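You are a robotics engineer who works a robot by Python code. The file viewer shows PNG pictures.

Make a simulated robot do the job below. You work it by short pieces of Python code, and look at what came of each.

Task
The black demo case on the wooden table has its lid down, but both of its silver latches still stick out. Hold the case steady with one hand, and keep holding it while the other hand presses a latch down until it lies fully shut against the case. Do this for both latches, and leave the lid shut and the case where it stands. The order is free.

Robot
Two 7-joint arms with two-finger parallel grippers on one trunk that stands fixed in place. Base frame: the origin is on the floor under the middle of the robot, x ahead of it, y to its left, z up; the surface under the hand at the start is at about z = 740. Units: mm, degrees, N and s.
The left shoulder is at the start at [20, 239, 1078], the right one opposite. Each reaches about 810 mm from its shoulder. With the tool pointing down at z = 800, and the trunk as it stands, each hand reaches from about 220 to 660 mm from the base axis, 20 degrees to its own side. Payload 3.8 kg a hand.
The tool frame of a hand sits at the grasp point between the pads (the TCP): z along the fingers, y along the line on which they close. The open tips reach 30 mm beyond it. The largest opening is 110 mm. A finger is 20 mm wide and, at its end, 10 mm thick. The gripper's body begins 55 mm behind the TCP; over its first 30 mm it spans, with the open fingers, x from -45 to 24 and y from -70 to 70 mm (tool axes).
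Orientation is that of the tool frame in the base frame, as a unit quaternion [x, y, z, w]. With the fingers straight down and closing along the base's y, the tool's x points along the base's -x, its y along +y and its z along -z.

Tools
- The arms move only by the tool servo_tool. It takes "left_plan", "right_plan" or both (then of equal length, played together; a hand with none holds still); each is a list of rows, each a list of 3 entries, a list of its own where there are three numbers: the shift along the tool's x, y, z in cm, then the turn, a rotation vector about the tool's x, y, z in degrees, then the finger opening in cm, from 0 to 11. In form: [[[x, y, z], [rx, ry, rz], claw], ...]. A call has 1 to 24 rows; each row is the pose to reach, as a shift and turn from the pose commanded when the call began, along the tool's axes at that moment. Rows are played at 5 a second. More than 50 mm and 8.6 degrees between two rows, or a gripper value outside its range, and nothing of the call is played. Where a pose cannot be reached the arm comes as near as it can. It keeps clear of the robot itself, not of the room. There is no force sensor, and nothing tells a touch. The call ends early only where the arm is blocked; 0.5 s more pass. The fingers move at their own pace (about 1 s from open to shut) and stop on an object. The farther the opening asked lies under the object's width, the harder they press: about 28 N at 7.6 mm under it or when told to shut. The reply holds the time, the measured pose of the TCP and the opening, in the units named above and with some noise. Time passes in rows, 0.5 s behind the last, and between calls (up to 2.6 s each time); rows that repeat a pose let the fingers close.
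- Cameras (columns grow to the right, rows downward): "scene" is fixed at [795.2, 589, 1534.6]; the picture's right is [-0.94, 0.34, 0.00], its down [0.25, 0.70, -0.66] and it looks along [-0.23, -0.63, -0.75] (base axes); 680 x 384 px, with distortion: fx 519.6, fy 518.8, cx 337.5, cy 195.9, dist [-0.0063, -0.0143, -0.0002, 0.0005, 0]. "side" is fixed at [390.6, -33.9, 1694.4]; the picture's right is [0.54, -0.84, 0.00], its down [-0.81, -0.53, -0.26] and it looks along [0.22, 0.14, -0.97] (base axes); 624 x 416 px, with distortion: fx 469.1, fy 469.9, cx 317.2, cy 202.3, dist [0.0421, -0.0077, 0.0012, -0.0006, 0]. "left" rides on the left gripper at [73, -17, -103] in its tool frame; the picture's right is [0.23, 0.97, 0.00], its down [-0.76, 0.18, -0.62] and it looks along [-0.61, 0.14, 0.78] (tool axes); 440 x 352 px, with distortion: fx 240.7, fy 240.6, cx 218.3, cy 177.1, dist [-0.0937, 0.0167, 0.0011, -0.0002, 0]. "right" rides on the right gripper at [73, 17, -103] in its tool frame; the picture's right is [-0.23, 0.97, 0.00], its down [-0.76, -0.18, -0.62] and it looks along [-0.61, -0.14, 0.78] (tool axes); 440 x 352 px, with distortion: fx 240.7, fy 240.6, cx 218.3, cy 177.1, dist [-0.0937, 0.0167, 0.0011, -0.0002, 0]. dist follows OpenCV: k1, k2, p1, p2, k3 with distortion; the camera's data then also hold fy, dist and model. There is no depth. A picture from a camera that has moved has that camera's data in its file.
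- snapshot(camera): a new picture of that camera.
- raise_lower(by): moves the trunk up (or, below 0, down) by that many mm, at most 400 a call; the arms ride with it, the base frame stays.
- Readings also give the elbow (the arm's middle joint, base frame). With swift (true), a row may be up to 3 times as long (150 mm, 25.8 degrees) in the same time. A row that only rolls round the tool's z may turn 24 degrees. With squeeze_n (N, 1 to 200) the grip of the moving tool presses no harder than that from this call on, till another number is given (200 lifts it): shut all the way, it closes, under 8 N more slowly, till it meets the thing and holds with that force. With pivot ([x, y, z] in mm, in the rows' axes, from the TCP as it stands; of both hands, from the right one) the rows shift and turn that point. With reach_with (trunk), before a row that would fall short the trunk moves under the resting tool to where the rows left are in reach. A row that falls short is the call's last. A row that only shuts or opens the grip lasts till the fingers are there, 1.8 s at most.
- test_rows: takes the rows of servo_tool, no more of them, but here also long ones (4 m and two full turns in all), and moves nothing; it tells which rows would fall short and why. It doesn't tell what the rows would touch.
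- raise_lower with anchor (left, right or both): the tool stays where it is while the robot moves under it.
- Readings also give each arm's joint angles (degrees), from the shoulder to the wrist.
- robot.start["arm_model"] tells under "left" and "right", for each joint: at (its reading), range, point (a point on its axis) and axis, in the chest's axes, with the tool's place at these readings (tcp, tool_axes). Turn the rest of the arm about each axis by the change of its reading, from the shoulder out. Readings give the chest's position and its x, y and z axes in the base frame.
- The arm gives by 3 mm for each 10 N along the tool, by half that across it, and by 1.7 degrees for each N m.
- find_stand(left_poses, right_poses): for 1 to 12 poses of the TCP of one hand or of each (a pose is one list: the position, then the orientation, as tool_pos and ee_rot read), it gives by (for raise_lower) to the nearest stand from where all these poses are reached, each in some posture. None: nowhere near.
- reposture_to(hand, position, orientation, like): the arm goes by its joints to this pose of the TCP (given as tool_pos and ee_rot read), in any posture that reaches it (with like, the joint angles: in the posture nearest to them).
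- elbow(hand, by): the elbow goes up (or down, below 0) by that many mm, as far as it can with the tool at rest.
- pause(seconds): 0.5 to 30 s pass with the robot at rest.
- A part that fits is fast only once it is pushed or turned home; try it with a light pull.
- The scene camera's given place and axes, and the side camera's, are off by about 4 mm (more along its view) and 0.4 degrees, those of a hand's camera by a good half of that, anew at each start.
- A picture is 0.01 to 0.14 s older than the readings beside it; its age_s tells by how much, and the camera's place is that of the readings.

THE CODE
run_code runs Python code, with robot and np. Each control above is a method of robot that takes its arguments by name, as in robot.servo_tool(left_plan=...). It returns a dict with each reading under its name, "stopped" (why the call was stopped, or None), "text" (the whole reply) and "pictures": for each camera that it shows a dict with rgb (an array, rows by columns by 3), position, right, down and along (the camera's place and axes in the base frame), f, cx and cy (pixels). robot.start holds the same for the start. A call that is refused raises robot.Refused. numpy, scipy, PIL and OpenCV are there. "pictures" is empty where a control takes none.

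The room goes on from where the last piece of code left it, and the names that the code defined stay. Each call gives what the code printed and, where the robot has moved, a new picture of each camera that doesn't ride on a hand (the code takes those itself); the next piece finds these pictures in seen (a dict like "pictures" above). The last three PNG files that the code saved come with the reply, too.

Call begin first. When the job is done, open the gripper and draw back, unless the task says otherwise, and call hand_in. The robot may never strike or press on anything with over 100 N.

Request:
begin()

```text
The code runs in /workdir/runs/start0.
time_s: 0.0
left_tool_pos: [477.9, 306.1, 1058.3]
left_ee_rot: [0.0, 1.0, -0.001, 0.0]
left_finger_gap: 110.1
left_joint angles: [97.4, 47.6, -70.5, 86.4, 93.8, -115.2, 40.5]
left_elbow: [255.2, 460.6, 1117.1]
right_tool_pos: [469.5, -125.7, 1039.9]
right_ee_rot: [0.0, 1.0, 0.0, 0.0]
right_finger_gap: 109.9
right_joint angles: [94.8, 26.4, -69.6, 87.9, -86.2, 112.7, -116.9]
right_elbow: [317.9, -356.3, 1111.3]
trunk travel left (down, up): [-175.0, 395.0]
chest position: [-0.0, -0.3, 1076.7]
chest axes: [[1.0, -0.0002, 0.0], [0.0002, 1.0, 0.0], [0.0, 0.0, 1.0]]
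at 0 s; pictures: scene, side
```

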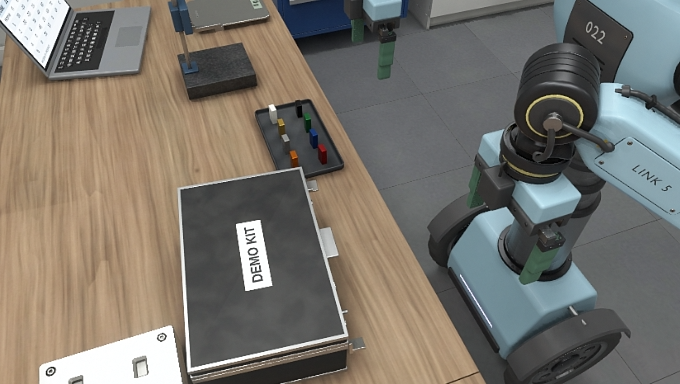

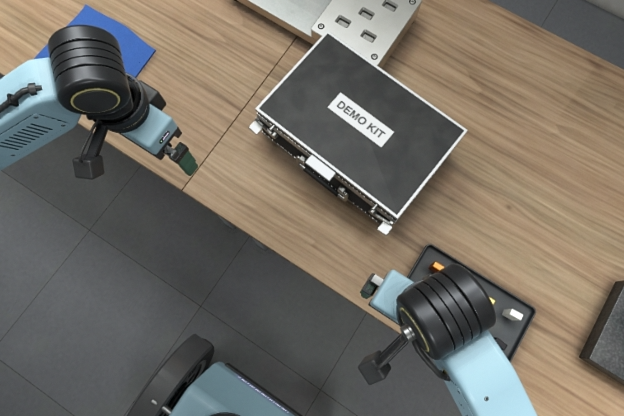

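```python
import cv2, json
from PIL import Image
print({k:(v if k not in('pictures',) else list(v)) for k,v in robot.start.items()})
P={}
for c in ['scene','side','left','right']:
    r=robot.snapshot(camera=c); P[c]=r['pictures'][c]
    print(c,{k:v for k,v in P[c].items() if k!='rgb'})
def sv(name,img,crop=None,s=2):
    if crop: img=img[crop[1]:crop[3],crop[0]:crop[2]]
    Image.fromarray(cv2.resize(img,None,fx=s,fy=s,interpolation=cv2.INTER_CUBIC)).save(name)
sv('a.png',np.hstack([P['left']['rgb'],P['right']['rgb']]),None,2)
sv('b.png',P['scene']['rgb'],(160,150,400,384),4)
sv('c.png',P['side']['rgb'],(230,20,480,250),4)
```

```text
{'stopped': None, 'text': 'time_s: 0.0\nleft_tool_pos: [477.9, 306.1, 1058.3]\nleft_ee_rot: [0.0, 1.0, -0.001, 0.0]\nleft_finger_gap: 110.1\nleft_joint angles: [97.4, 47.6, -70.5, 86.4, 93.8, -115.2, 40.5]\nleft_elbow: [255.2, 460.6, 1117.1]\nright_tool_pos: [469.5, -125.7, 1039.9]\nright_ee_rot: [0.0, 1.0, 0.0, 0.0]\nright_finger_gap: 109.9\nright_joint angles: [94.8, 26.4, -69.6, 87.9, -86.2, 112.7, -116.9]\nright_elbow: [317.9, -356.3, 1111.3]\ntrunk travel left (down, up): [-175.0, 395.0]\nchest position: [-0.0, -0.3, 1076.7]\nchest axes: [[1.0, -0.0002, 0.0], [0.0002, 1.0, 0.0], [0.0, 0.0, 1.0]]', 'time_s': 0.0, 'left_tool_pos': [477.9, 306.1, 1058.3], 'left_ee_rot': [0.0, 1.0, -0.001, 0.0], 'left_finger_gap': 110.1, 'left_joint angles': [97.4, 47.6, -70.5, 86.4, 93.8, -115.2, 40.5], 'left_elbow': [255.2, 460.6, 1117.1], 'right_tool_pos': [469.5, -125.7, 1039.9], 'right_ee_rot': [0.0, 1.0, 0.0, 0.0], 'right_finger_gap': 109.9, 'right_joint angles': [94.8, 26.4, -69.6, 87.9, -86.2, 112.7, -116.9], 'right_elbow': [317.9, -356.3, 1111.3], 'trunk travel left (down, up)': [-175.0, 395.0], 'chest position': [-0.0, -0.3, 1076.7], 'chest axes':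 [[1.0, -0.0002, 0.0], [0.0002, 1.0, 0.0], [0.0, 0.0, 1.0]], 'pictures': ['scene', 'right', 'left', 'side'], 'arm_model': {'left': {'at': [97.41, 47.64, -70.51, 86.4, 93.82, -115.17, 40.53], 'range': [[-66.0, 170.0], [-23.0, 147.0], [-147.0, 147.0], [2.0, 144.0], [-164.0, 164.0], [-115.0, 115.0], [-172.0, 172.0]], 'point': [[20.0, 169.8, 0.0], [20.0, 238.8, 0.0], [84.6, 310.3, 8.4], [254.6, 458.2, 40.4], [338.7, 425.3, 82.7], [478.0, 306.4, 168.8], [478.0, 306.4, 113.8]], 'axis': [[0.0, -1.0, 0.0], [-0.1289, 0.0, 0.9917], [-0.6682, -0.7389, -0.0869], [0.366, -0.2248, -0.903], [-0.6884, 0.5875, -0.4253], [-0.6492, -0.7606, 0.0001], [0.0, 0.0001, 1.0]], 'slides': [False, False, False, False, False, False, False], 'tcp': [478.0, 306.4, -21.2], 'tool_axes': [[-1.0, -0.0008, 0.0], [-0.0008, 1.0, -0.0001], [0.0, -0.0001, -1.0]]}, 'right': {'at': [94.83, 26.38, -69.57, 87.92, -86.18, 112.65, -116.86], 'range': [[-66.0, 170.0], [-23.0, 147.0], [-147.0, 147.0], [2.0, 144.0], [-164.0, 164.0], [-115.0, 115.0], [-172.0, 172.0]], 'point': [[20.0, -169.8, 0.0], [20.0, -238.8, 0.0], [106.3, -281.8, 7.3], [319.2, -357.2, 35.6], [385.0, -292.9, 74.2], [469.5, -126.4, 152.2], [469.5, -126.4, 97.2]], 'axis': [[0.0, -1.0, 0.0], [0.0842, 0.0, -0.9964], [0.8927, -0.4443, 0.0754], [-0.2335, -0.3127, 0.9207], [0.4177, 0.8228, 0.3854], [-0.8917, 0.4527, 0.0], [0.0001, 0.0002, -1.0]], 'slides': [False, False, False, False, False, False, False], 'tcp': [469.5, -126.4, -37.8], 'tool_axes': [[-1.0, 0.0009, -0.0001], [0.0009, 1.0, 0.0002], [0.0001, 0.0002, -1.0]]}}}
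scene {'position': array([ 795.2,  589. , 1534.6]), 'right': array([-0.9409,  0.3386,  0.    ]), 'down': array([ 0.2529,  0.7028, -0.6649]), 'along': array([-0.2251, -0.6257, -0.7469]), 'f': 519.6, 'cx': 337.5, 'cy': 195.9, 'fy': 518.8, 'dist': array([-0.0063, -0.0143, -0.0002,  0.0005,  0.    ]), 'model': 'radial', 'age_s': 0.114}
side {'position': array([ 390.6,  -33.9, 1694.4]), 'right': array([ 0.5445, -0.8388,  0.    ]), 'down': array([-0.8103, -0.526 , -0.2583]), 'along': array([ 0.2166,  0.1406, -0.9661]), 'f': 469.1, 'cx': 317.2, 'cy': 202.3, 'fy': 469.9, 'dist': array([ 0.0421, -0.0077,  0.0012, -0.0006,  0.    ]), 'model': 'radial', 'age_s': 0.117}
left {'position': array([ 404.4,  289.2, 1160.2]), 'right': array([-0.2281,  0.9736,  0.0011]), 'down': array([0.7607, 0.1775, 0.6244]), 'along': array([ 0.6077,  0.1433, -0.7812]), 'f': 240.7, 'cx': 218.3, 'cy': 177.1, 'fy': 240.6, 'dist': array([-0.0937,  0.0167,  0.0011, -0.0002,  0.    ]), 'model': 'radial', 'age_s': 0.046}
right {'position': array([ 397.8, -109.7, 1145.1]), 'right': array([2.283e-01, 9.736e-01, 4.000e-04]), 'down': array([ 0.7615, -0.1789,  0.623 ]), 'along': array([ 0.6066, -0.1418, -0.7823]), 'f': 240.7, 'cx': 218.3, 'cy': 177.1, 'fy': 240.6, 'dist': array([-0.0937,  0.0167,  0.0011, -0.0002,  0.    ]), 'model': 'radial', 'age_s': 0.043}
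at 0 s; pictures: a.png, b.png, c.png
```

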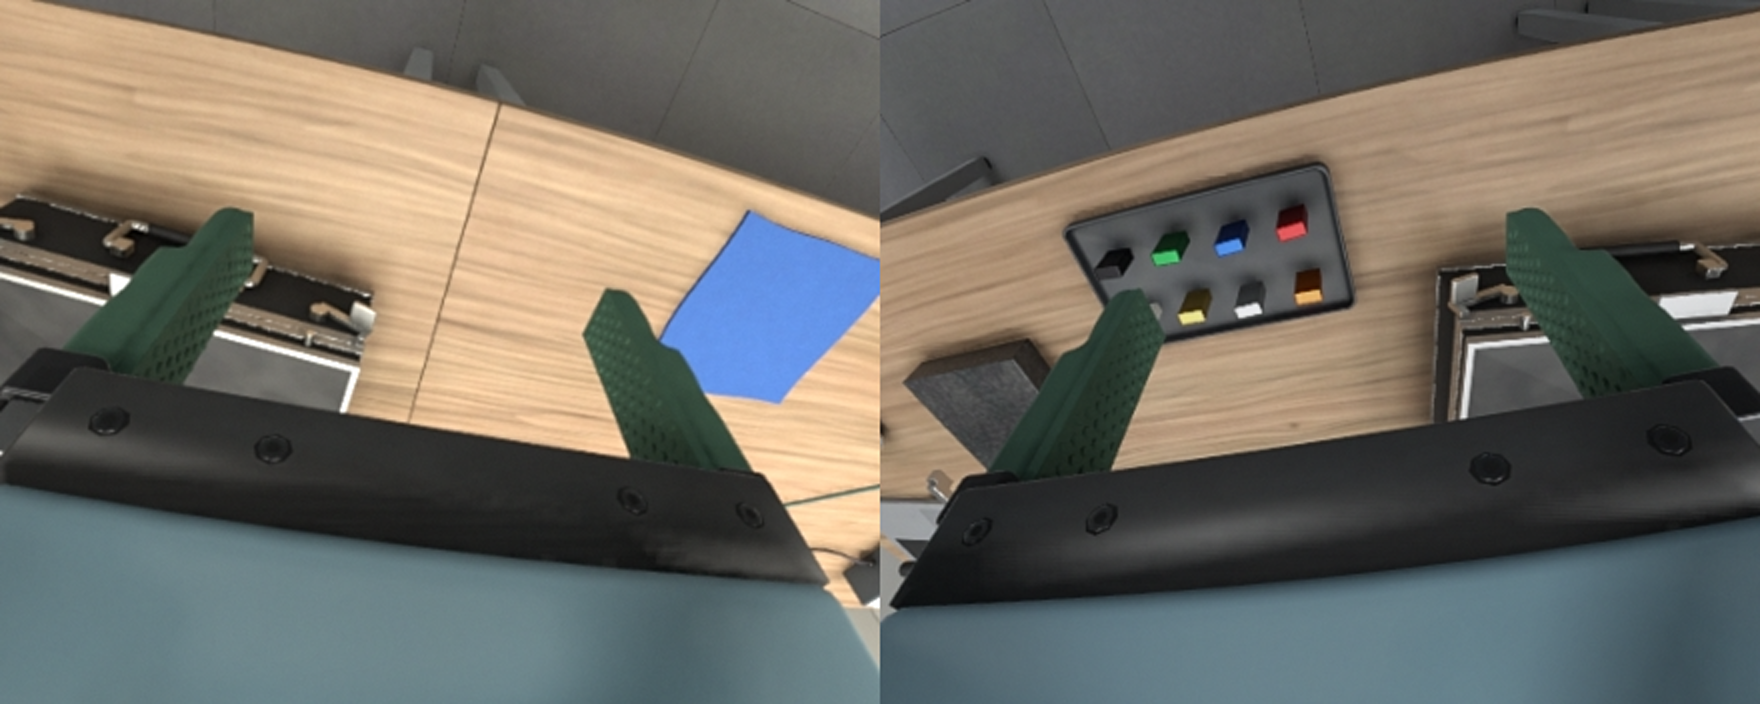

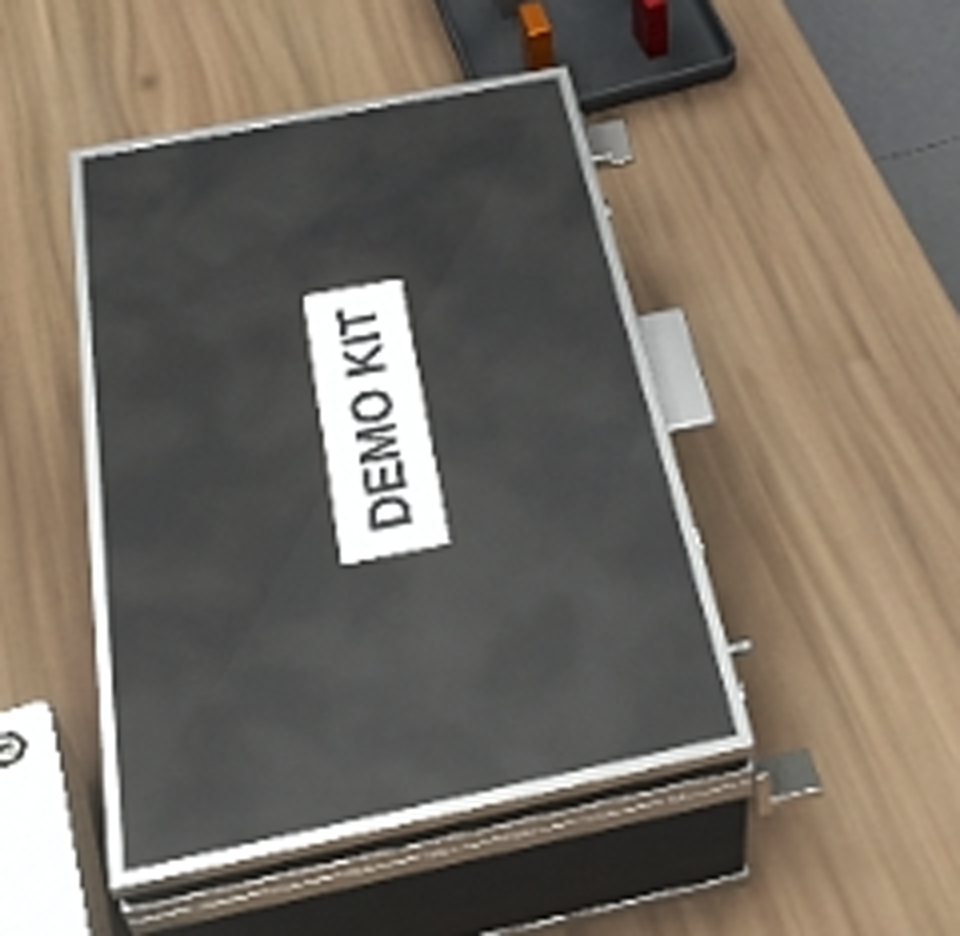

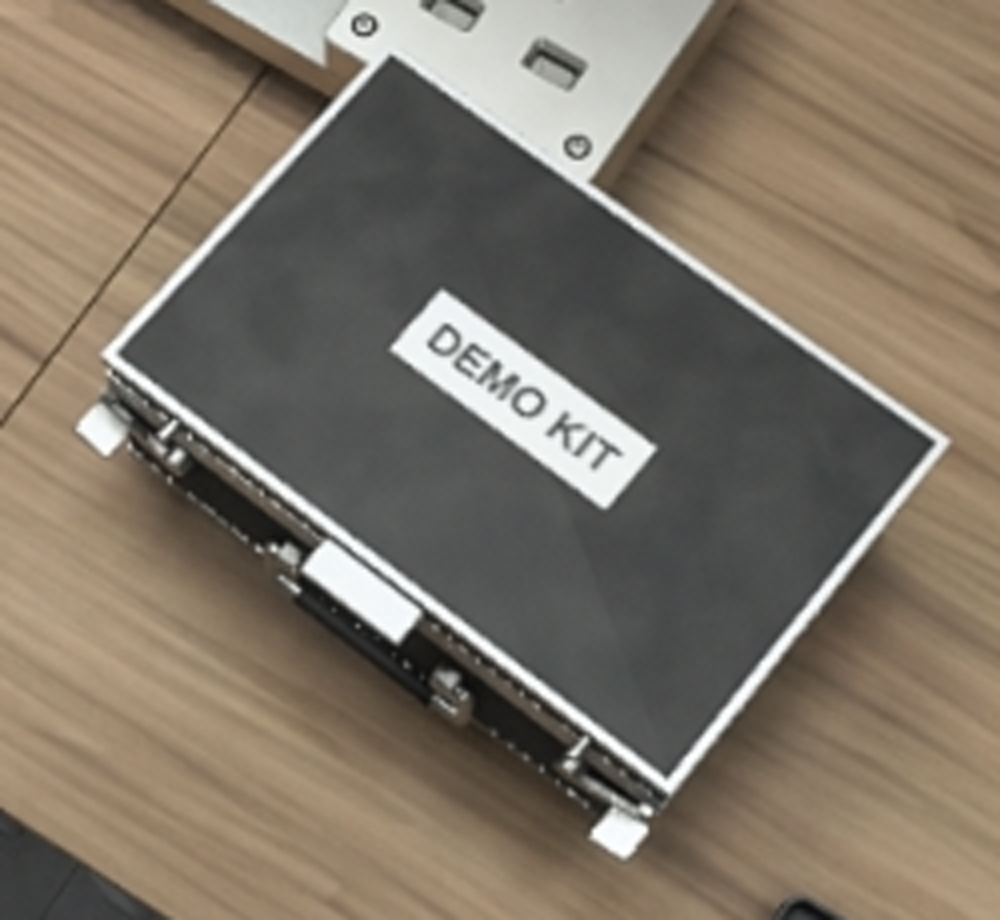

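```python
from scipy.spatial.transform import Rotation as Rot
def ray(p,uv):
    K=np.array([[p['f'],0,p['cx']],[0,p['fy'],p['cy']],[0,0,1]])
    x,y=cv2.undistortPoints(np.array([[uv]],float),K,np.array(p['dist']))[0,0]
    d=x*np.array(p['right'])+y*np.array(p['down'])+np.array(p['along'])
    return np.array(p['position']),d/np.linalg.norm(d)
def tri(obs):
    A=np.zeros((3,3));b=np.zeros(3);rs=[ray(p,uv) for p,uv in obs]
    for o,d in rs:
        M=np.eye(3)-np.outer(d,d);A+=M;b+=M@o
    X=np.linalg.solve(A,b)
    return X.round(1),[round(float(np.linalg.norm(np.cross(X-o,d))),1) for o,d in rs]
def proj(p,X):
    X=np.atleast_2d(X)-p['position']
    c=np.stack([X@p['right'],X@p['down'],X@p['along']],1)
    K=np.array([[p['f'],0,p['cx']],[0,p['fy'],p['cy']],[0,0,1]])
    return cv2.projectPoints(c,np.zeros(3),np.zeros(3),K,np.array(p['dist']))[0][:,0]
def onz(p,uv,z):
    o,d=ray(p,uv);return (o+d*(z-o[2])/d[2]).round(1)
def cs(u,v,x0,y0,s): return ((u+.5)/s-.5+x0,(v+.5)/s-.5+y0)
S=lambda u,v:(P['scene'],cs(u,v,160,150,4))
D=lambda u,v:(P['side'],cs(u,v,230,20,4))
for n,a,b in [('FL',S(752,745),D(102,356)),('FR',S(567,68),D(672,793)),('BR',S(70,153),D(950,440)),('BL',S(111,889),D(391,48)),('tabL',S(792,775),D(103,428)),('tabR',S(612,140),D(619,833)),('mid tab',S(714,423),D(303,573)),('mid tab',S(682,310),D(402,644)),('pinL',S(748,645),D(165,437))]:
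    print(n,tri([a,b]))
```

```text
FL (array([667.8, 284.2, 873.4]), [2.9, 2.9])
FR (array([631.2, -52.2, 872.7]), [2.2, 2.2])
BR (array([849. , -74.9, 873.2]), [1.9, 1.9])
BL (array([884.2, 260.1, 872. ]), [2.1, 2.1])
tabL (array([650.3, 279.1, 828.8]), [2.3, 2.3])
tabR (array([614.3, -42.3, 828.9]), [2.7, 2.7])
mid tab (array([631.8, 146. , 862.6]), [2.9, 2.9])
mid tab (array([626.3,  88.7, 863.8]), [1.7, 1.7])
pinL (array([653.4, 240.3, 860. ]), [2.2, 2.2])
at 0 s; pictures: none, as the robot has not moved
```

```python
from scipy.spatial.transform import Slerp
R0=Rot.from_quat([0,1,0,0])
CMD={h:[np.array(robot.start[h+'_tool_pos'],float),Rot.from_quat(robot.start[h+'_ee_rot']),11.0] for h in('left','right')}
LAST=robot.start
def rows_for(h,wps,n):
    p0,r0,g0=CMD[h]; rows=[]; p,r,g=p0,r0,g0
    for (p1,r1,g1),k in zip(wps,n):
        for i in range(1,k+1):
            t=i/k; pp=p+(np.array(p1)-p)*t; rr=r*Rot.from_rotvec((r.inv()*r1).as_rotvec()*t)
            rows.append([(r0.inv().apply(pp-p0)/10).tolist(),(r0.inv()*rr).as_rotvec(degrees=True).tolist(),float(g1)])
        p,r,g=np.array(p1,float),r1,g1
    return rows
def show(r):
    for h in('left','right'):
        e=np.array(r[h+'_tool_pos'])-CMD[h][0]
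        er=(Rot.from_quat(r[h+'_ee_rot'])*CMD[h][1].inv()).as_rotvec(degrees=True)
        print(h,r[h+'_tool_pos'],'err',e.round(1),'roterr',er.round(1),'gap',r[h+'_finger_gap'],'j',r[h+'_joint angles'],'el',r[h+'_elbow'])
    print('t',r['time_s'],'stopped',r['stopped'],'chest',r.get('chest position'))
def mv(left=None,right=None,step=30,ang=6,test=False,hold=0,quiet=False,**kw):
    global LAST
    T={h:t for h,t in(('left',left),('right',right)) if t is not None}
    n=1
    for h,(p,r,g) in T.items():
        n=max(n,int(np.ceil(np.linalg.norm(np.array(p)-CMD[h][0])/step)),int(np.ceil(np.degrees((CMD[h][1].inv()*r).magnitude())/ang)))
    if test:
        pl={h+'_plan':rows_for(h,[T[h]],[min(n,24)]) for h in T}
        print(robot.test_rows(**pl)['text']);return
    assert n+hold<=24,n
    pl={h+'_plan':rows_for(h,[T[h]]+([T[h]] if hold else []),[n,hold]) for h in T}
    r=robot.servo_tool(**pl,**kw); LAST=r
    for h in T: CMD[h]=[np.array(T[h][0],float),T[h][1],T[h][2]]
    if r['stopped'] or not quiet: show(r)
    if r['stopped']: print(r['text'])
    return r
YAW=-6.2
def ori(tilt=0,yaw=YAW,roll=0): return Rot.from_euler('z',yaw,degrees=True)*Rot.from_euler('y',-tilt,degrees=True)*R0*Rot.from_euler('z',roll,degrees=True)
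print(ori(30).as_matrix().round(2))
mv(left=([565,262,875],ori(30),11),right=([530,-22,875],ori(30),11),test=True)
```

```text
[[-0.86  0.11  0.5 ]
 [ 0.09  0.99 -0.05]
 [-0.5   0.   -0.87]]
every row is in reach
at 0 s; pictures: scene, side
```

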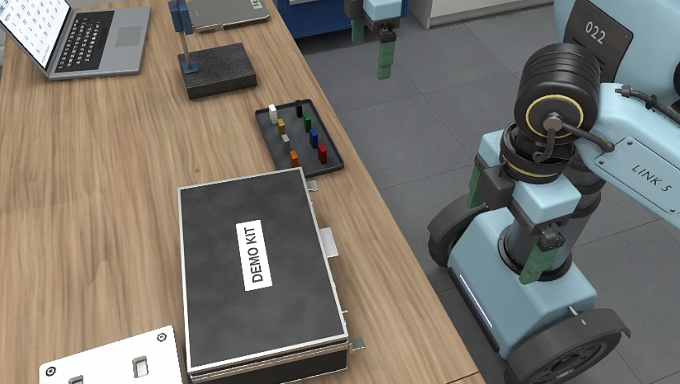

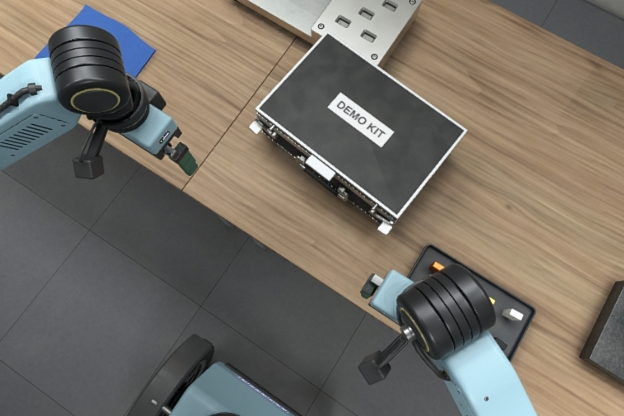

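```python
mv(left=([565,262,875],ori(30),11),right=([530,-22,875],ori(30),11))
def snap(c):
    return robot.snapshot(camera=c)['pictures'][c]
L1=snap('left');R1=snap('right')
sv('a.png',L1['rgb'][::-1,::-1].copy(),None,3);sv('b.png',R1['rgb'][::-1,::-1].copy(),None,3)
```

```text
left [564.8, 263.3, 874.1] err [-0.2  1.3 -0.9] roterr [ 0.2  0.  -0.3] gap 110.1 j [79.9, 50.6, -82.8, 97.7, 63.0, -67.9, 44.3] el [244.5, 467.6, 1040.3]
right [528.6, -21.6, 873.0] err [-1.4  0.4 -2. ] roterr [-0.   0.1  0. ] gap 109.9 j [86.9, 15.3, -92.8, 91.9, -123.0, 83.4, -94.4] el [337.3, -296.3, 1055.3]
t 1.9 stopped None chest [-0.6, 0.2, 1076.5]
at 2 s; pictures: scene, side, a.png, b.png
```

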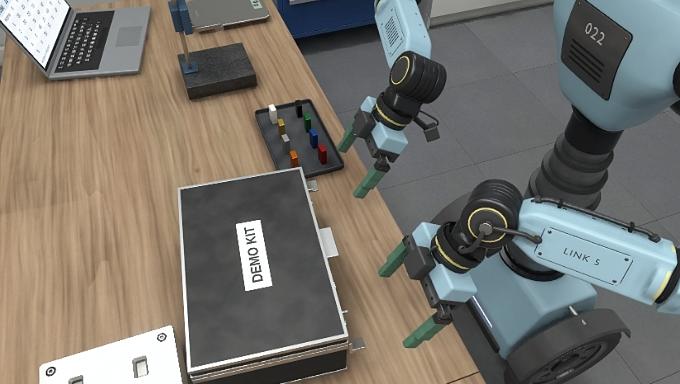

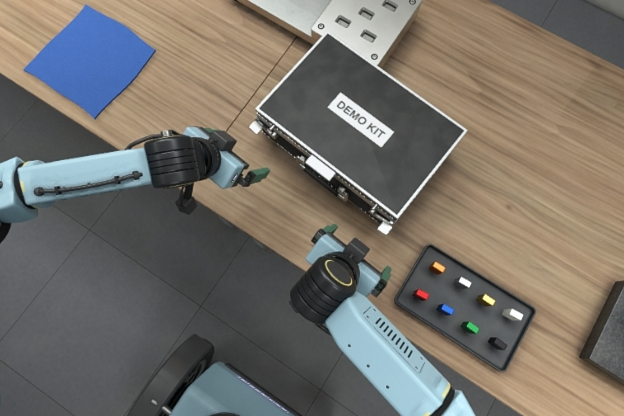

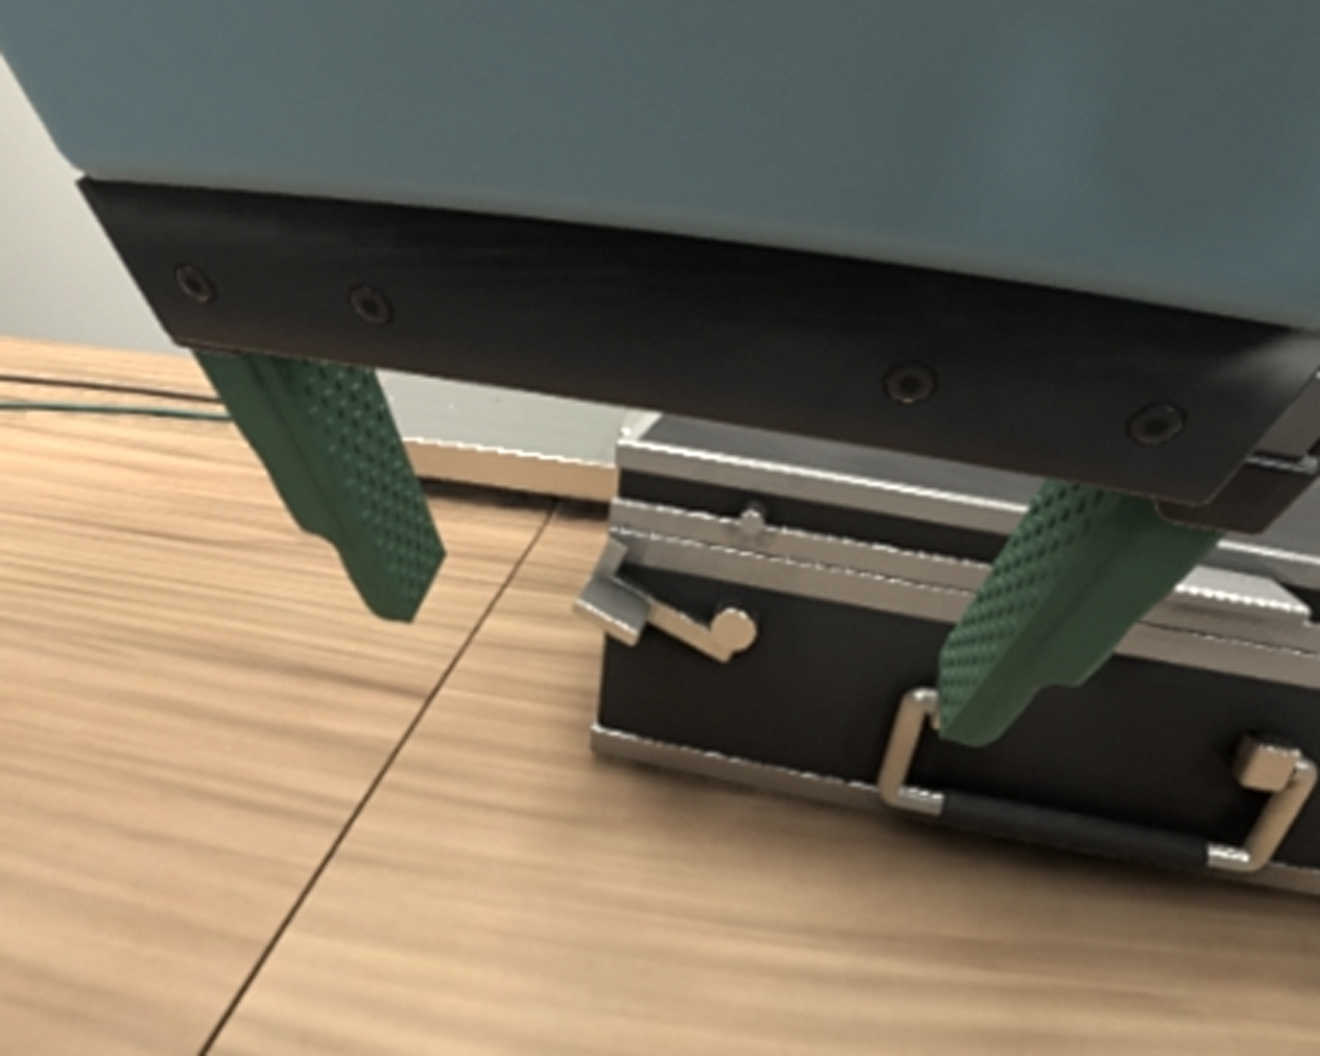

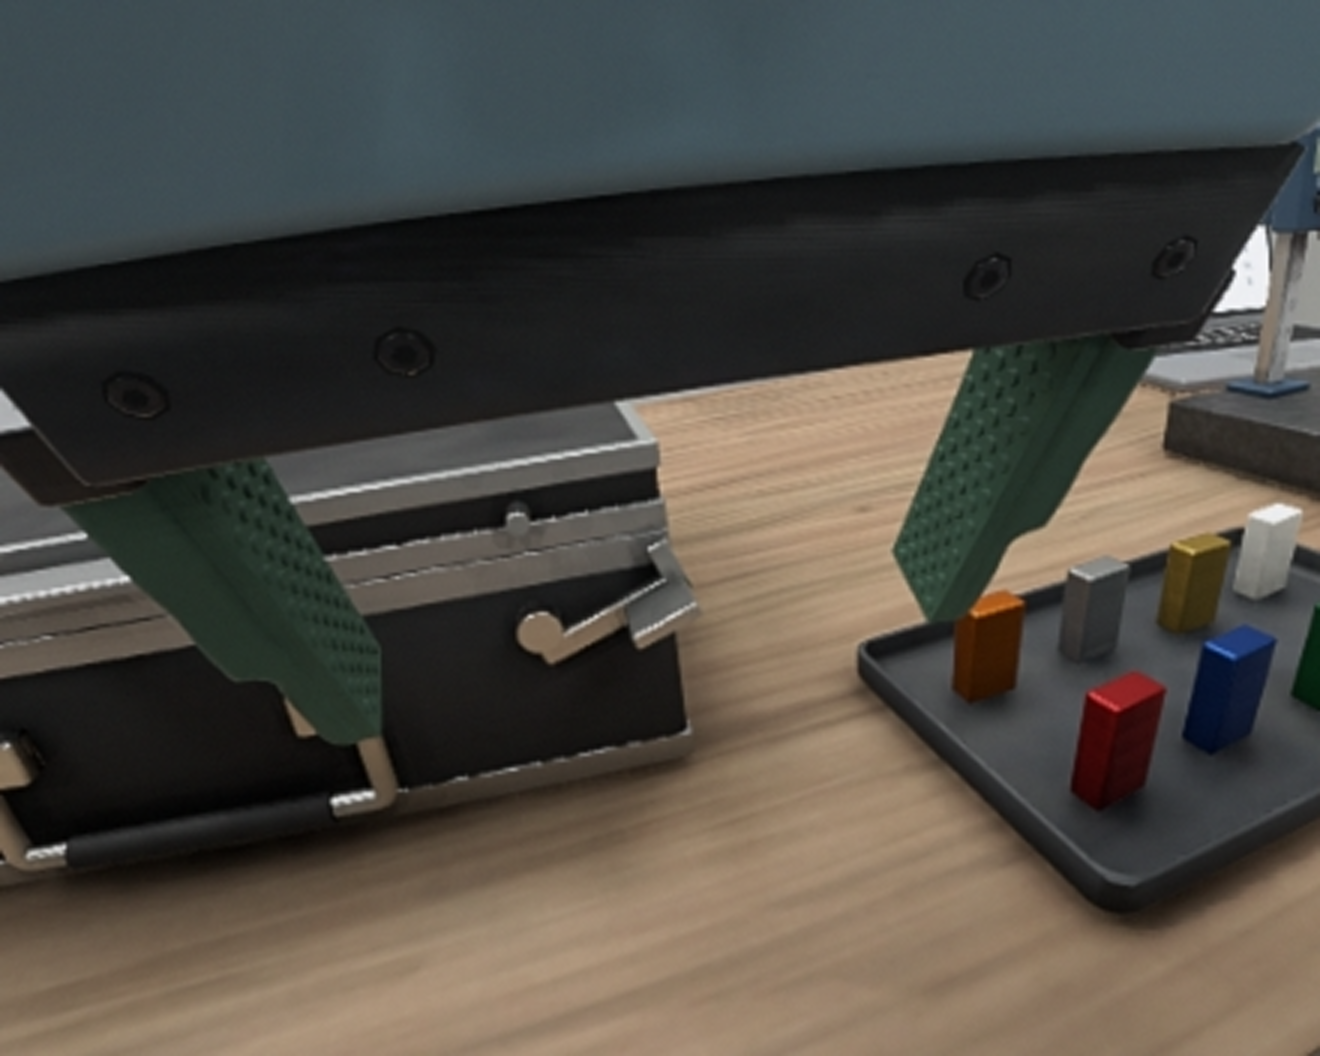

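```python
mv(left=([592,268,850],ori(35),11),right=([558,-34,850],ori(35),11))
L2=snap('left');R2=snap('right')
mv(left=([590,236,835],ori(42),11),right=([561,-2,835],ori(42),11))
L3=snap('left');R3=snap('right')
def fl(p): return p['rgb'][::-1,::-1].copy()
def cr(p,X,w=60,s=7):
    u,v=proj(p,X)[0]; u=439-u; v=351-v
    x0=int(u-w);y0=int(v-w*0.7)
    print('crop',x0,y0)
    return cv2.resize(fl(p)[y0:y0+int(1.4*w),x0:x0+2*w],None,fx=s,fy=s,interpolation=cv2.INTER_CUBIC)
Image.fromarray(np.hstack([cr(L2,[655,258,835]),cr(L3,[655,258,835])])).save('a.png')
Image.fromarray(np.hstack([cr(R2,[625,-25,835]),cr(R3,[625,-25,835])])).save('b.png')
```

```text
left [591.5, 269.1, 849.5] err [-0.5  1.1 -0.5] roterr [-0.   0.  -0.2] gap 110.1 j [76.2, 49.3, -82.9, 92.7, 57.7, -60.0, 43.6] el [246.6, 461.0, 1026.9]
right [556.3, -34.1, 849.0] err [-1.7 -0.1 -1. ] roterr [0.2 0.2 0.3] gap 109.9 j [85.0, 15.8, -95.6, 88.7, -129.7, 78.2, -94.6] el [338.6, -297.1, 1044.0]
t 3.0 stopped None chest [-0.4, 0.5, 1076.5]
left [589.6, 237.8, 834.5] err [-0.4  1.8 -0.5] roterr [ 0.2 -0.1  0. ] gap 110.1 j [72.9, 47.7, -84.3, 97.1, 44.0, -56.2, 55.2] el [247.7, 458.7, 1011.5]
right [559.4, -1.2, 836.1] err [-1.6  0.8  1.1] roterr [0.1 0.1 0.1] gap 109.9 j [83.1, 10.2, -98.8, 86.3, -138.9, 77.7, -88.0] el [343.5, -266.0, 1032.9]
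t 3.8 stopped None chest [0.7, -0.2, 1077.5]
crop 178 134
crop 142 118
crop 127 140
crop 167 123
at 4 s; pictures: scene, side, a.png, b.png
```

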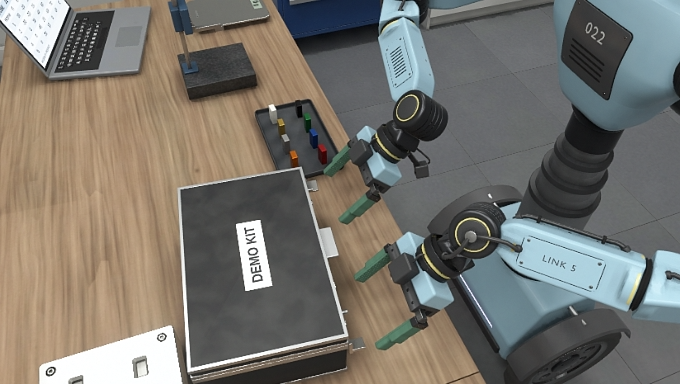

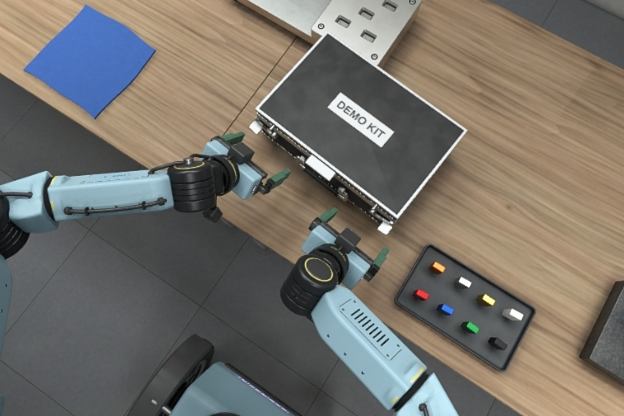

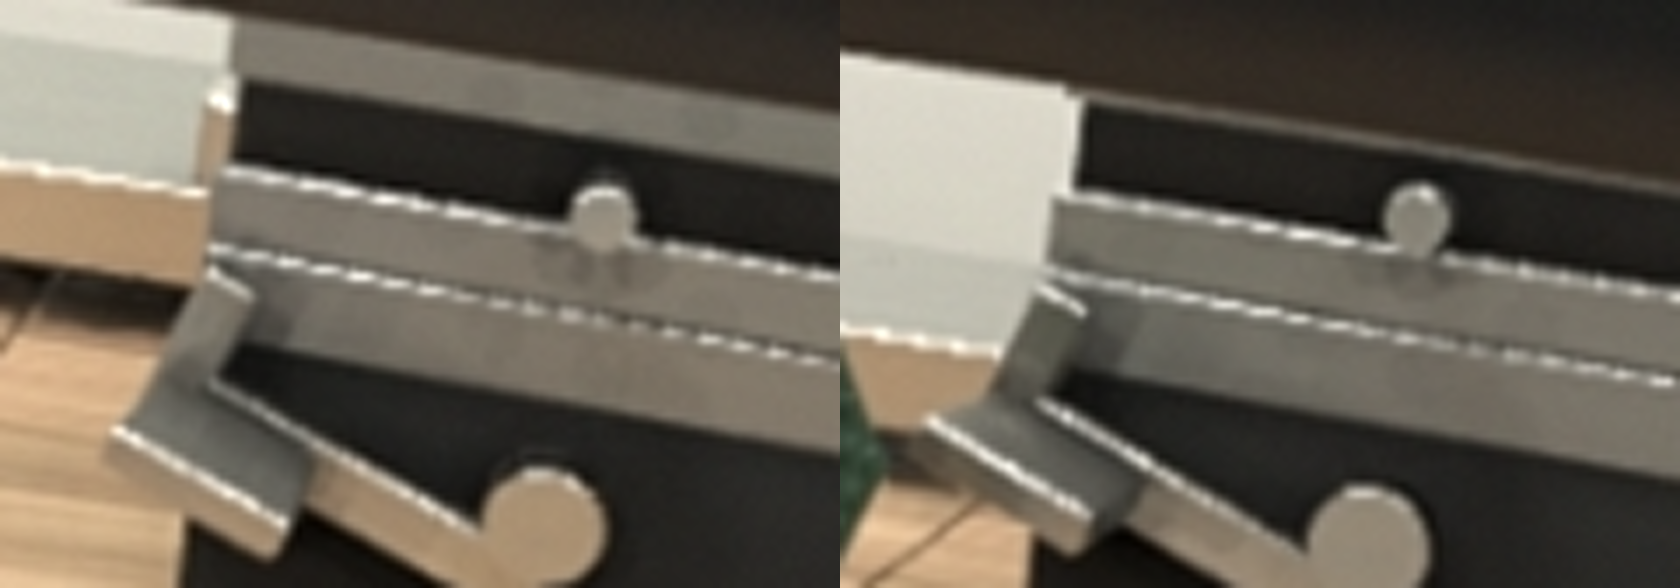

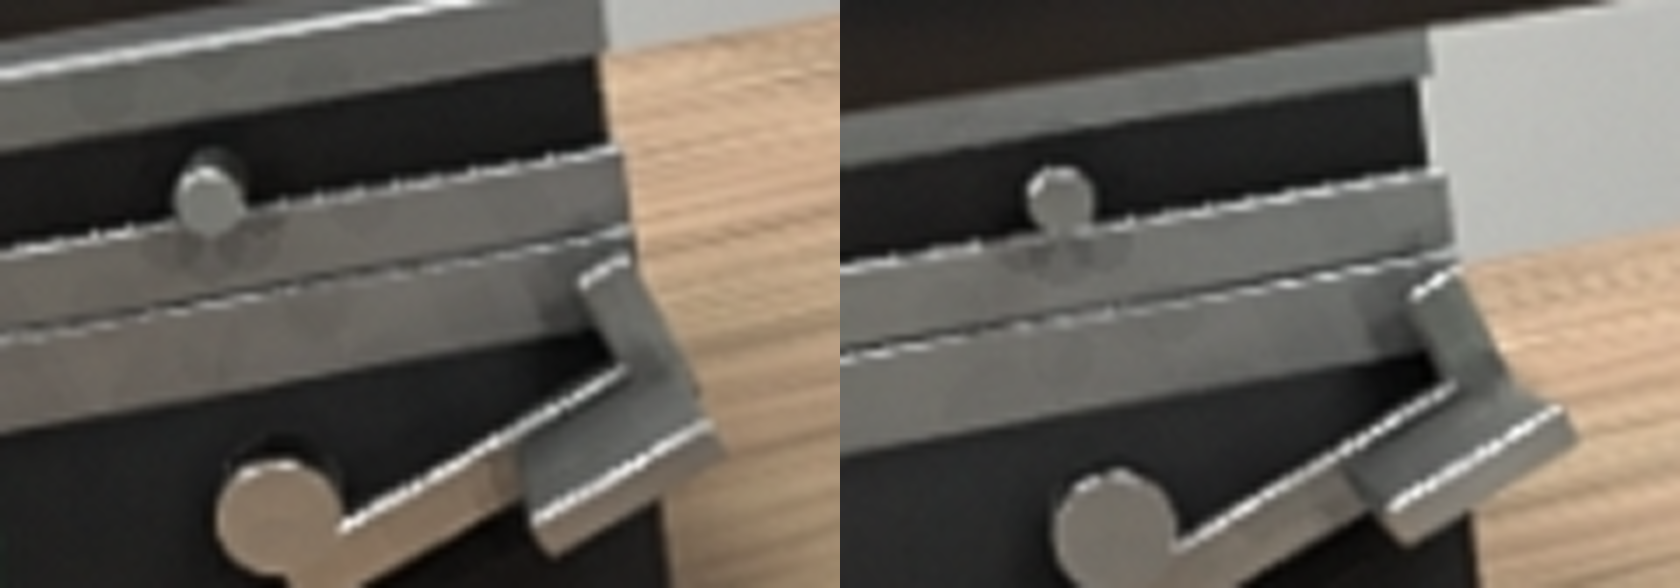

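```python
def F(p,x0,y0,s):
    def f(u,v):
        a,b=cs(u,v,x0,y0,s);return (p,(439-a,351-b))
    return f
l1,l2,l3=F(L1,0,0,3),F(L2,178,134,7),F(L3,142,118,7)
r1,r2,r3=F(R1,0,0,3),F(R2,127,140,7),F(R3,167,123,7)
N=np.array([np.cos(np.radians(YAW)),np.sin(np.radians(YAW)),0]);U=np.array([-N[1],N[0],0]);Z=np.array([0,0,1.])
O=np.array([649.5,116,0])
def toC(X): X=np.array(X)-O; return np.array([X@N,X@U,X[2]]).round(1)
def fromC(n,u,z): return O+n*N+u*U+z*Z
pts={'Lpin':[l1(751,519),l2(604,218),l3(576,219)],
'Lpiv':[l1(733,629),l2(544,527),l3(528,546)],
'Ltab_o':[l1(578,600),l2(116,427),l3(92,417)],
'Ltab_i':[l1(640,628),l2(290,522),l3(254,520)],
'Ltab_ib':[l1(633,644),l2(271,556),l3(234,555)],
'Lhook':[l1(627,549),l2(252,297),l3(246,312)],
'Lcorner':[l1(611,499),l2(220,168),l3(217,197)],
'Rpin':[r1(518,519),r2(209,201),r3(221,200)],
'Rpiv':[r1(540,633),r2(279,517),r3(275,531)],
'Rtab_o':[r1(694,599),r2(708,421),r3(722,405)],
'Rtab_i':[r1(633,632),r2(533,523),r3(548,513)],
'Rtab_ib':[r1(640,647),r2(553,557),r3(570,547)],
'Rhook':[r1(648,550),r2(580,287),r3(571,298)],
'Rcorner':[r1(663,499),r2(620,146),r3(605,172)]}
for k,o in pts.items():
    X,e=tri(o);print(k,X,toC(X),e)
print('with side')
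for k,o in [('Lpin',D(165,437)),('Rpin',D(576,755)),('Ltab_o',D(78,428)),('Ltab_i',D(109,455)),('Rtab_o',D(628,857)),('Rtab_i',D(591,835))]:
    X,e=tri(pts[k]+[o]);print(k,X,toC(X),e)
```

```text
Lpin [649.3 241.5 848.2] [-13.8 124.7 848.2] [0.7, 0.9, 1.4]
Lpiv [648.9 241.3 811. ] [-14.1 124.5 811. ] [0.7, 1.0, 1.3]
Ltab_o [637.5 289.4 820.1] [-30.7 171.1 820.1] [0.9, 1.1, 0.9]
Ltab_i [639.4 270.2 811.7] [-26.7 152.2 811.7] [1.0, 0.8, 1.7]
Ltab_ib [635.8 271.5 808.5] [-30.4 153.1 808.5] [0.8, 1.1, 1.5]
Lhook [653.9 277.8 831.5] [-13.1 161.3 831.5] [0.9, 1.2, 1.0]
Lcorner [663.8 285.  843.4] [ -4.  169.6 843.4] [0.4, 1.4, 1.4]
Rpin [625.3  -3.7 851. ] [ -11.1 -121.6  851. ] [0.6, 0.4, 0.3]
Rpiv [622.7  -3.2 813. ] [ -13.8 -121.4  813. ] [1.0, 1.0, 0.5]
Rtab_o [603.2 -50.2 821.3] [ -28.1 -170.2  821.3] [0.3, 0.5, 0.2]
Rtab_i [608.5 -30.5 812.2] [ -24.9 -150.1  812.2] [0.5, 0.5, 0.1]
Rtab_ib [604.7 -31.3 809.1] [ -28.6 -151.3  809.1] [0.7, 0.7, 0.2]
Rhook [621.9 -42.1 832.9] [ -10.4 -160.2  832.9] [0.7, 0.7, 0.3]
Rcorner [628.5 -50.9 846.4] [  -2.9 -168.2  846.4] [0.7, 0.9, 0.4]
with side
Lpin [654.2 242.2 847.6] [ -9.  126.  847.6] [2.0, 1.8, 0.8, 3.3]
Rpin [627.   -4.2 850.6] [  -9.4 -121.9  850.6] [0.5, 0.8, 0.5, 1.0]
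Ltab_o [644.1 291.7 817.9] [-24.3 174.1 817.9] [2.6, 1.1, 0.4, 2.9]
Ltab_i [642.4 271.7 810.9] [-23.9 154.  810.9] [2.3, 1.8, 1.2, 3.9]
Rtab_o [606.  -51.  820.2] [ -25.2 -170.7  820.2] [0.7, 0.4, 0.6, 0.6]
Rtab_i [607.9 -30.4 812.5] [ -25.5 -150.   812.5] [0.5, 0.5, 0.2, 0.0]
at 4 s; pictures: none, as the robot has not moved
```

```python
def onn(p,uv,n):
    o,d=ray(p,uv);t=(n-(o-O)@N)/(d@N);return toC(o+d*t)
print('lid top',onn(*l1(617,437),-2),onn(*r1(655,437),-2))
print('bottom',onn(*l1(592,752),-2),onn(*r1(690,755),-2))
print('seam',onn(*l1(609,529),-3),onn(*r1(667,530),-3))
def toolcam(h):
    s=1 if h=='left' else -1
    p=dict(P[h]); Rr=Rot.from_quat(robot.start[h+'_ee_rot']).inv()
    for k in('right','down','along'): p[k]=Rr.apply(P[h][k])
    p['position']=np.array([73,-17*s,-103.]);return p
for h in('left','right'):
    p=toolcam(h)
    for X in([-10,55,30],[10,55,30],[-10,-55,30],[10,-55,30]):
        u,v=proj(p,np.array(X,float))[0];print(h,X,round((439-u+.5)*3-.5),round((351-v+.5)*3-.5))
def tipPose(tip,R,g=0,off=(0,0,30)): return (np.array(tip)-R.apply(off),R,g)
for tl in(25,30,35):
    print(tl);mv(right=tipPose(fromC(40,-100,863),ori(tl,12),5,(8,0,30)),test=True)
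for tl in(60,65,70):
    print(tl);mv(left=tipPose(fromC(-8,175,790),ori(tl),0),test=True)
```

```text
lid top [ -2.  169.5 863.3] [  -2.  -168.6  866.5]
bottom [ -2.  168.4 740. ] [  -2.  -166.9  740. ]
seam [ -3.  169.2 832.4] [  -3.  -168.6  834.8]
left [-10, 55, 30] 443 554
left [10, 55, 30] 405 627
left [-10, -55, 30] 932 650
left [10, -55, 30] 931 739
right [-10, 55, 30] 397 649
right [10, 55, 30] 398 738
right [-10, -55, 30] 886 552
right [10, -55, 30] 923 625
25
every row is in reach
30
every row is in reach
35
every row is in reach
60
every row is in reach
65
every row is in reach
70
every row is in reach
at 4 s; pictures: scene, side
```

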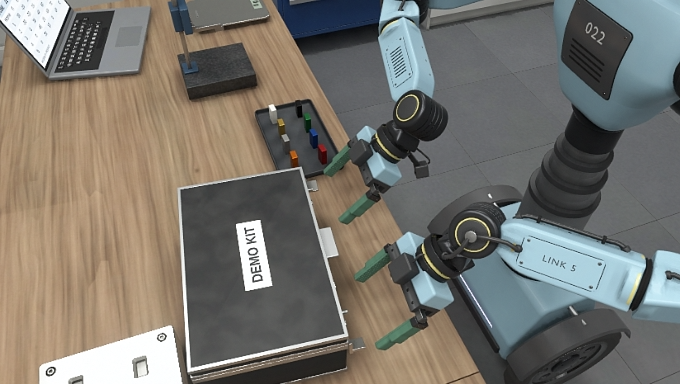

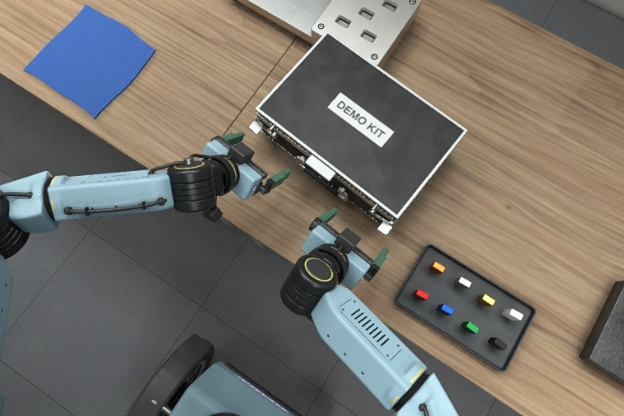

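```python
RH=ori(28,10)
mv(right=([545,5,930],ori(30,0),5),left=([570,275,835],ori(50),0))
mv(right=tipPose(fromC(42,-95,885),RH,5,(9,0,30)),left=tipPose(fromC(-45,166,785),ori(62),0),step=20,hold=2)
L4=snap('left');R4=snap('right')
sv('a.png',fl(L4),None,3);sv('b.png',fl(R4),None,3)
```

```text
left [570.6, 275.1, 833.7] err [ 0.6  0.1 -1.3] roterr [ 0.   0.3 -0.1] gap 0.0 j [67.8, 56.6, -82.6, 104.8, 33.1, -49.6, 60.7] el [207.7, 493.3, 1005.3]
right [545.1, 6.0, 930.6] err [0.1 1.  0.6] roterr [ 0.   0.1 -0.1] gap 49.9 j [92.0, 11.5, -89.4, 85.8, -116.9, 83.2, -104.0] el [341.5, -273.8, 1090.6]
t 5.1 stopped None chest [1.0, -0.5, 1077.4]
left [596.0, 290.5, 798.3] err [-0.4  1.8 -0.8] roterr [ 0.3 -0.1 -0. ] gap 0.0 j [56.8, 54.3, -78.8, 96.6, 7.8, -37.2, 74.5] el [202.8, 484.0, 967.9]
right [674.5, 14.5, 917.6] err [-0.5 -1.5  1.9] roterr [0.1 0.  0.1] gap 49.9 j [89.6, -9.3, -85.8, 28.2, -107.4, 67.0, -150.1] el [332.2, -160.3, 1078.6]
t 7.3 stopped None chest [1.2, 0.1, 1079.1]
at 7 s; pictures: scene, side, a.png, b.png
```

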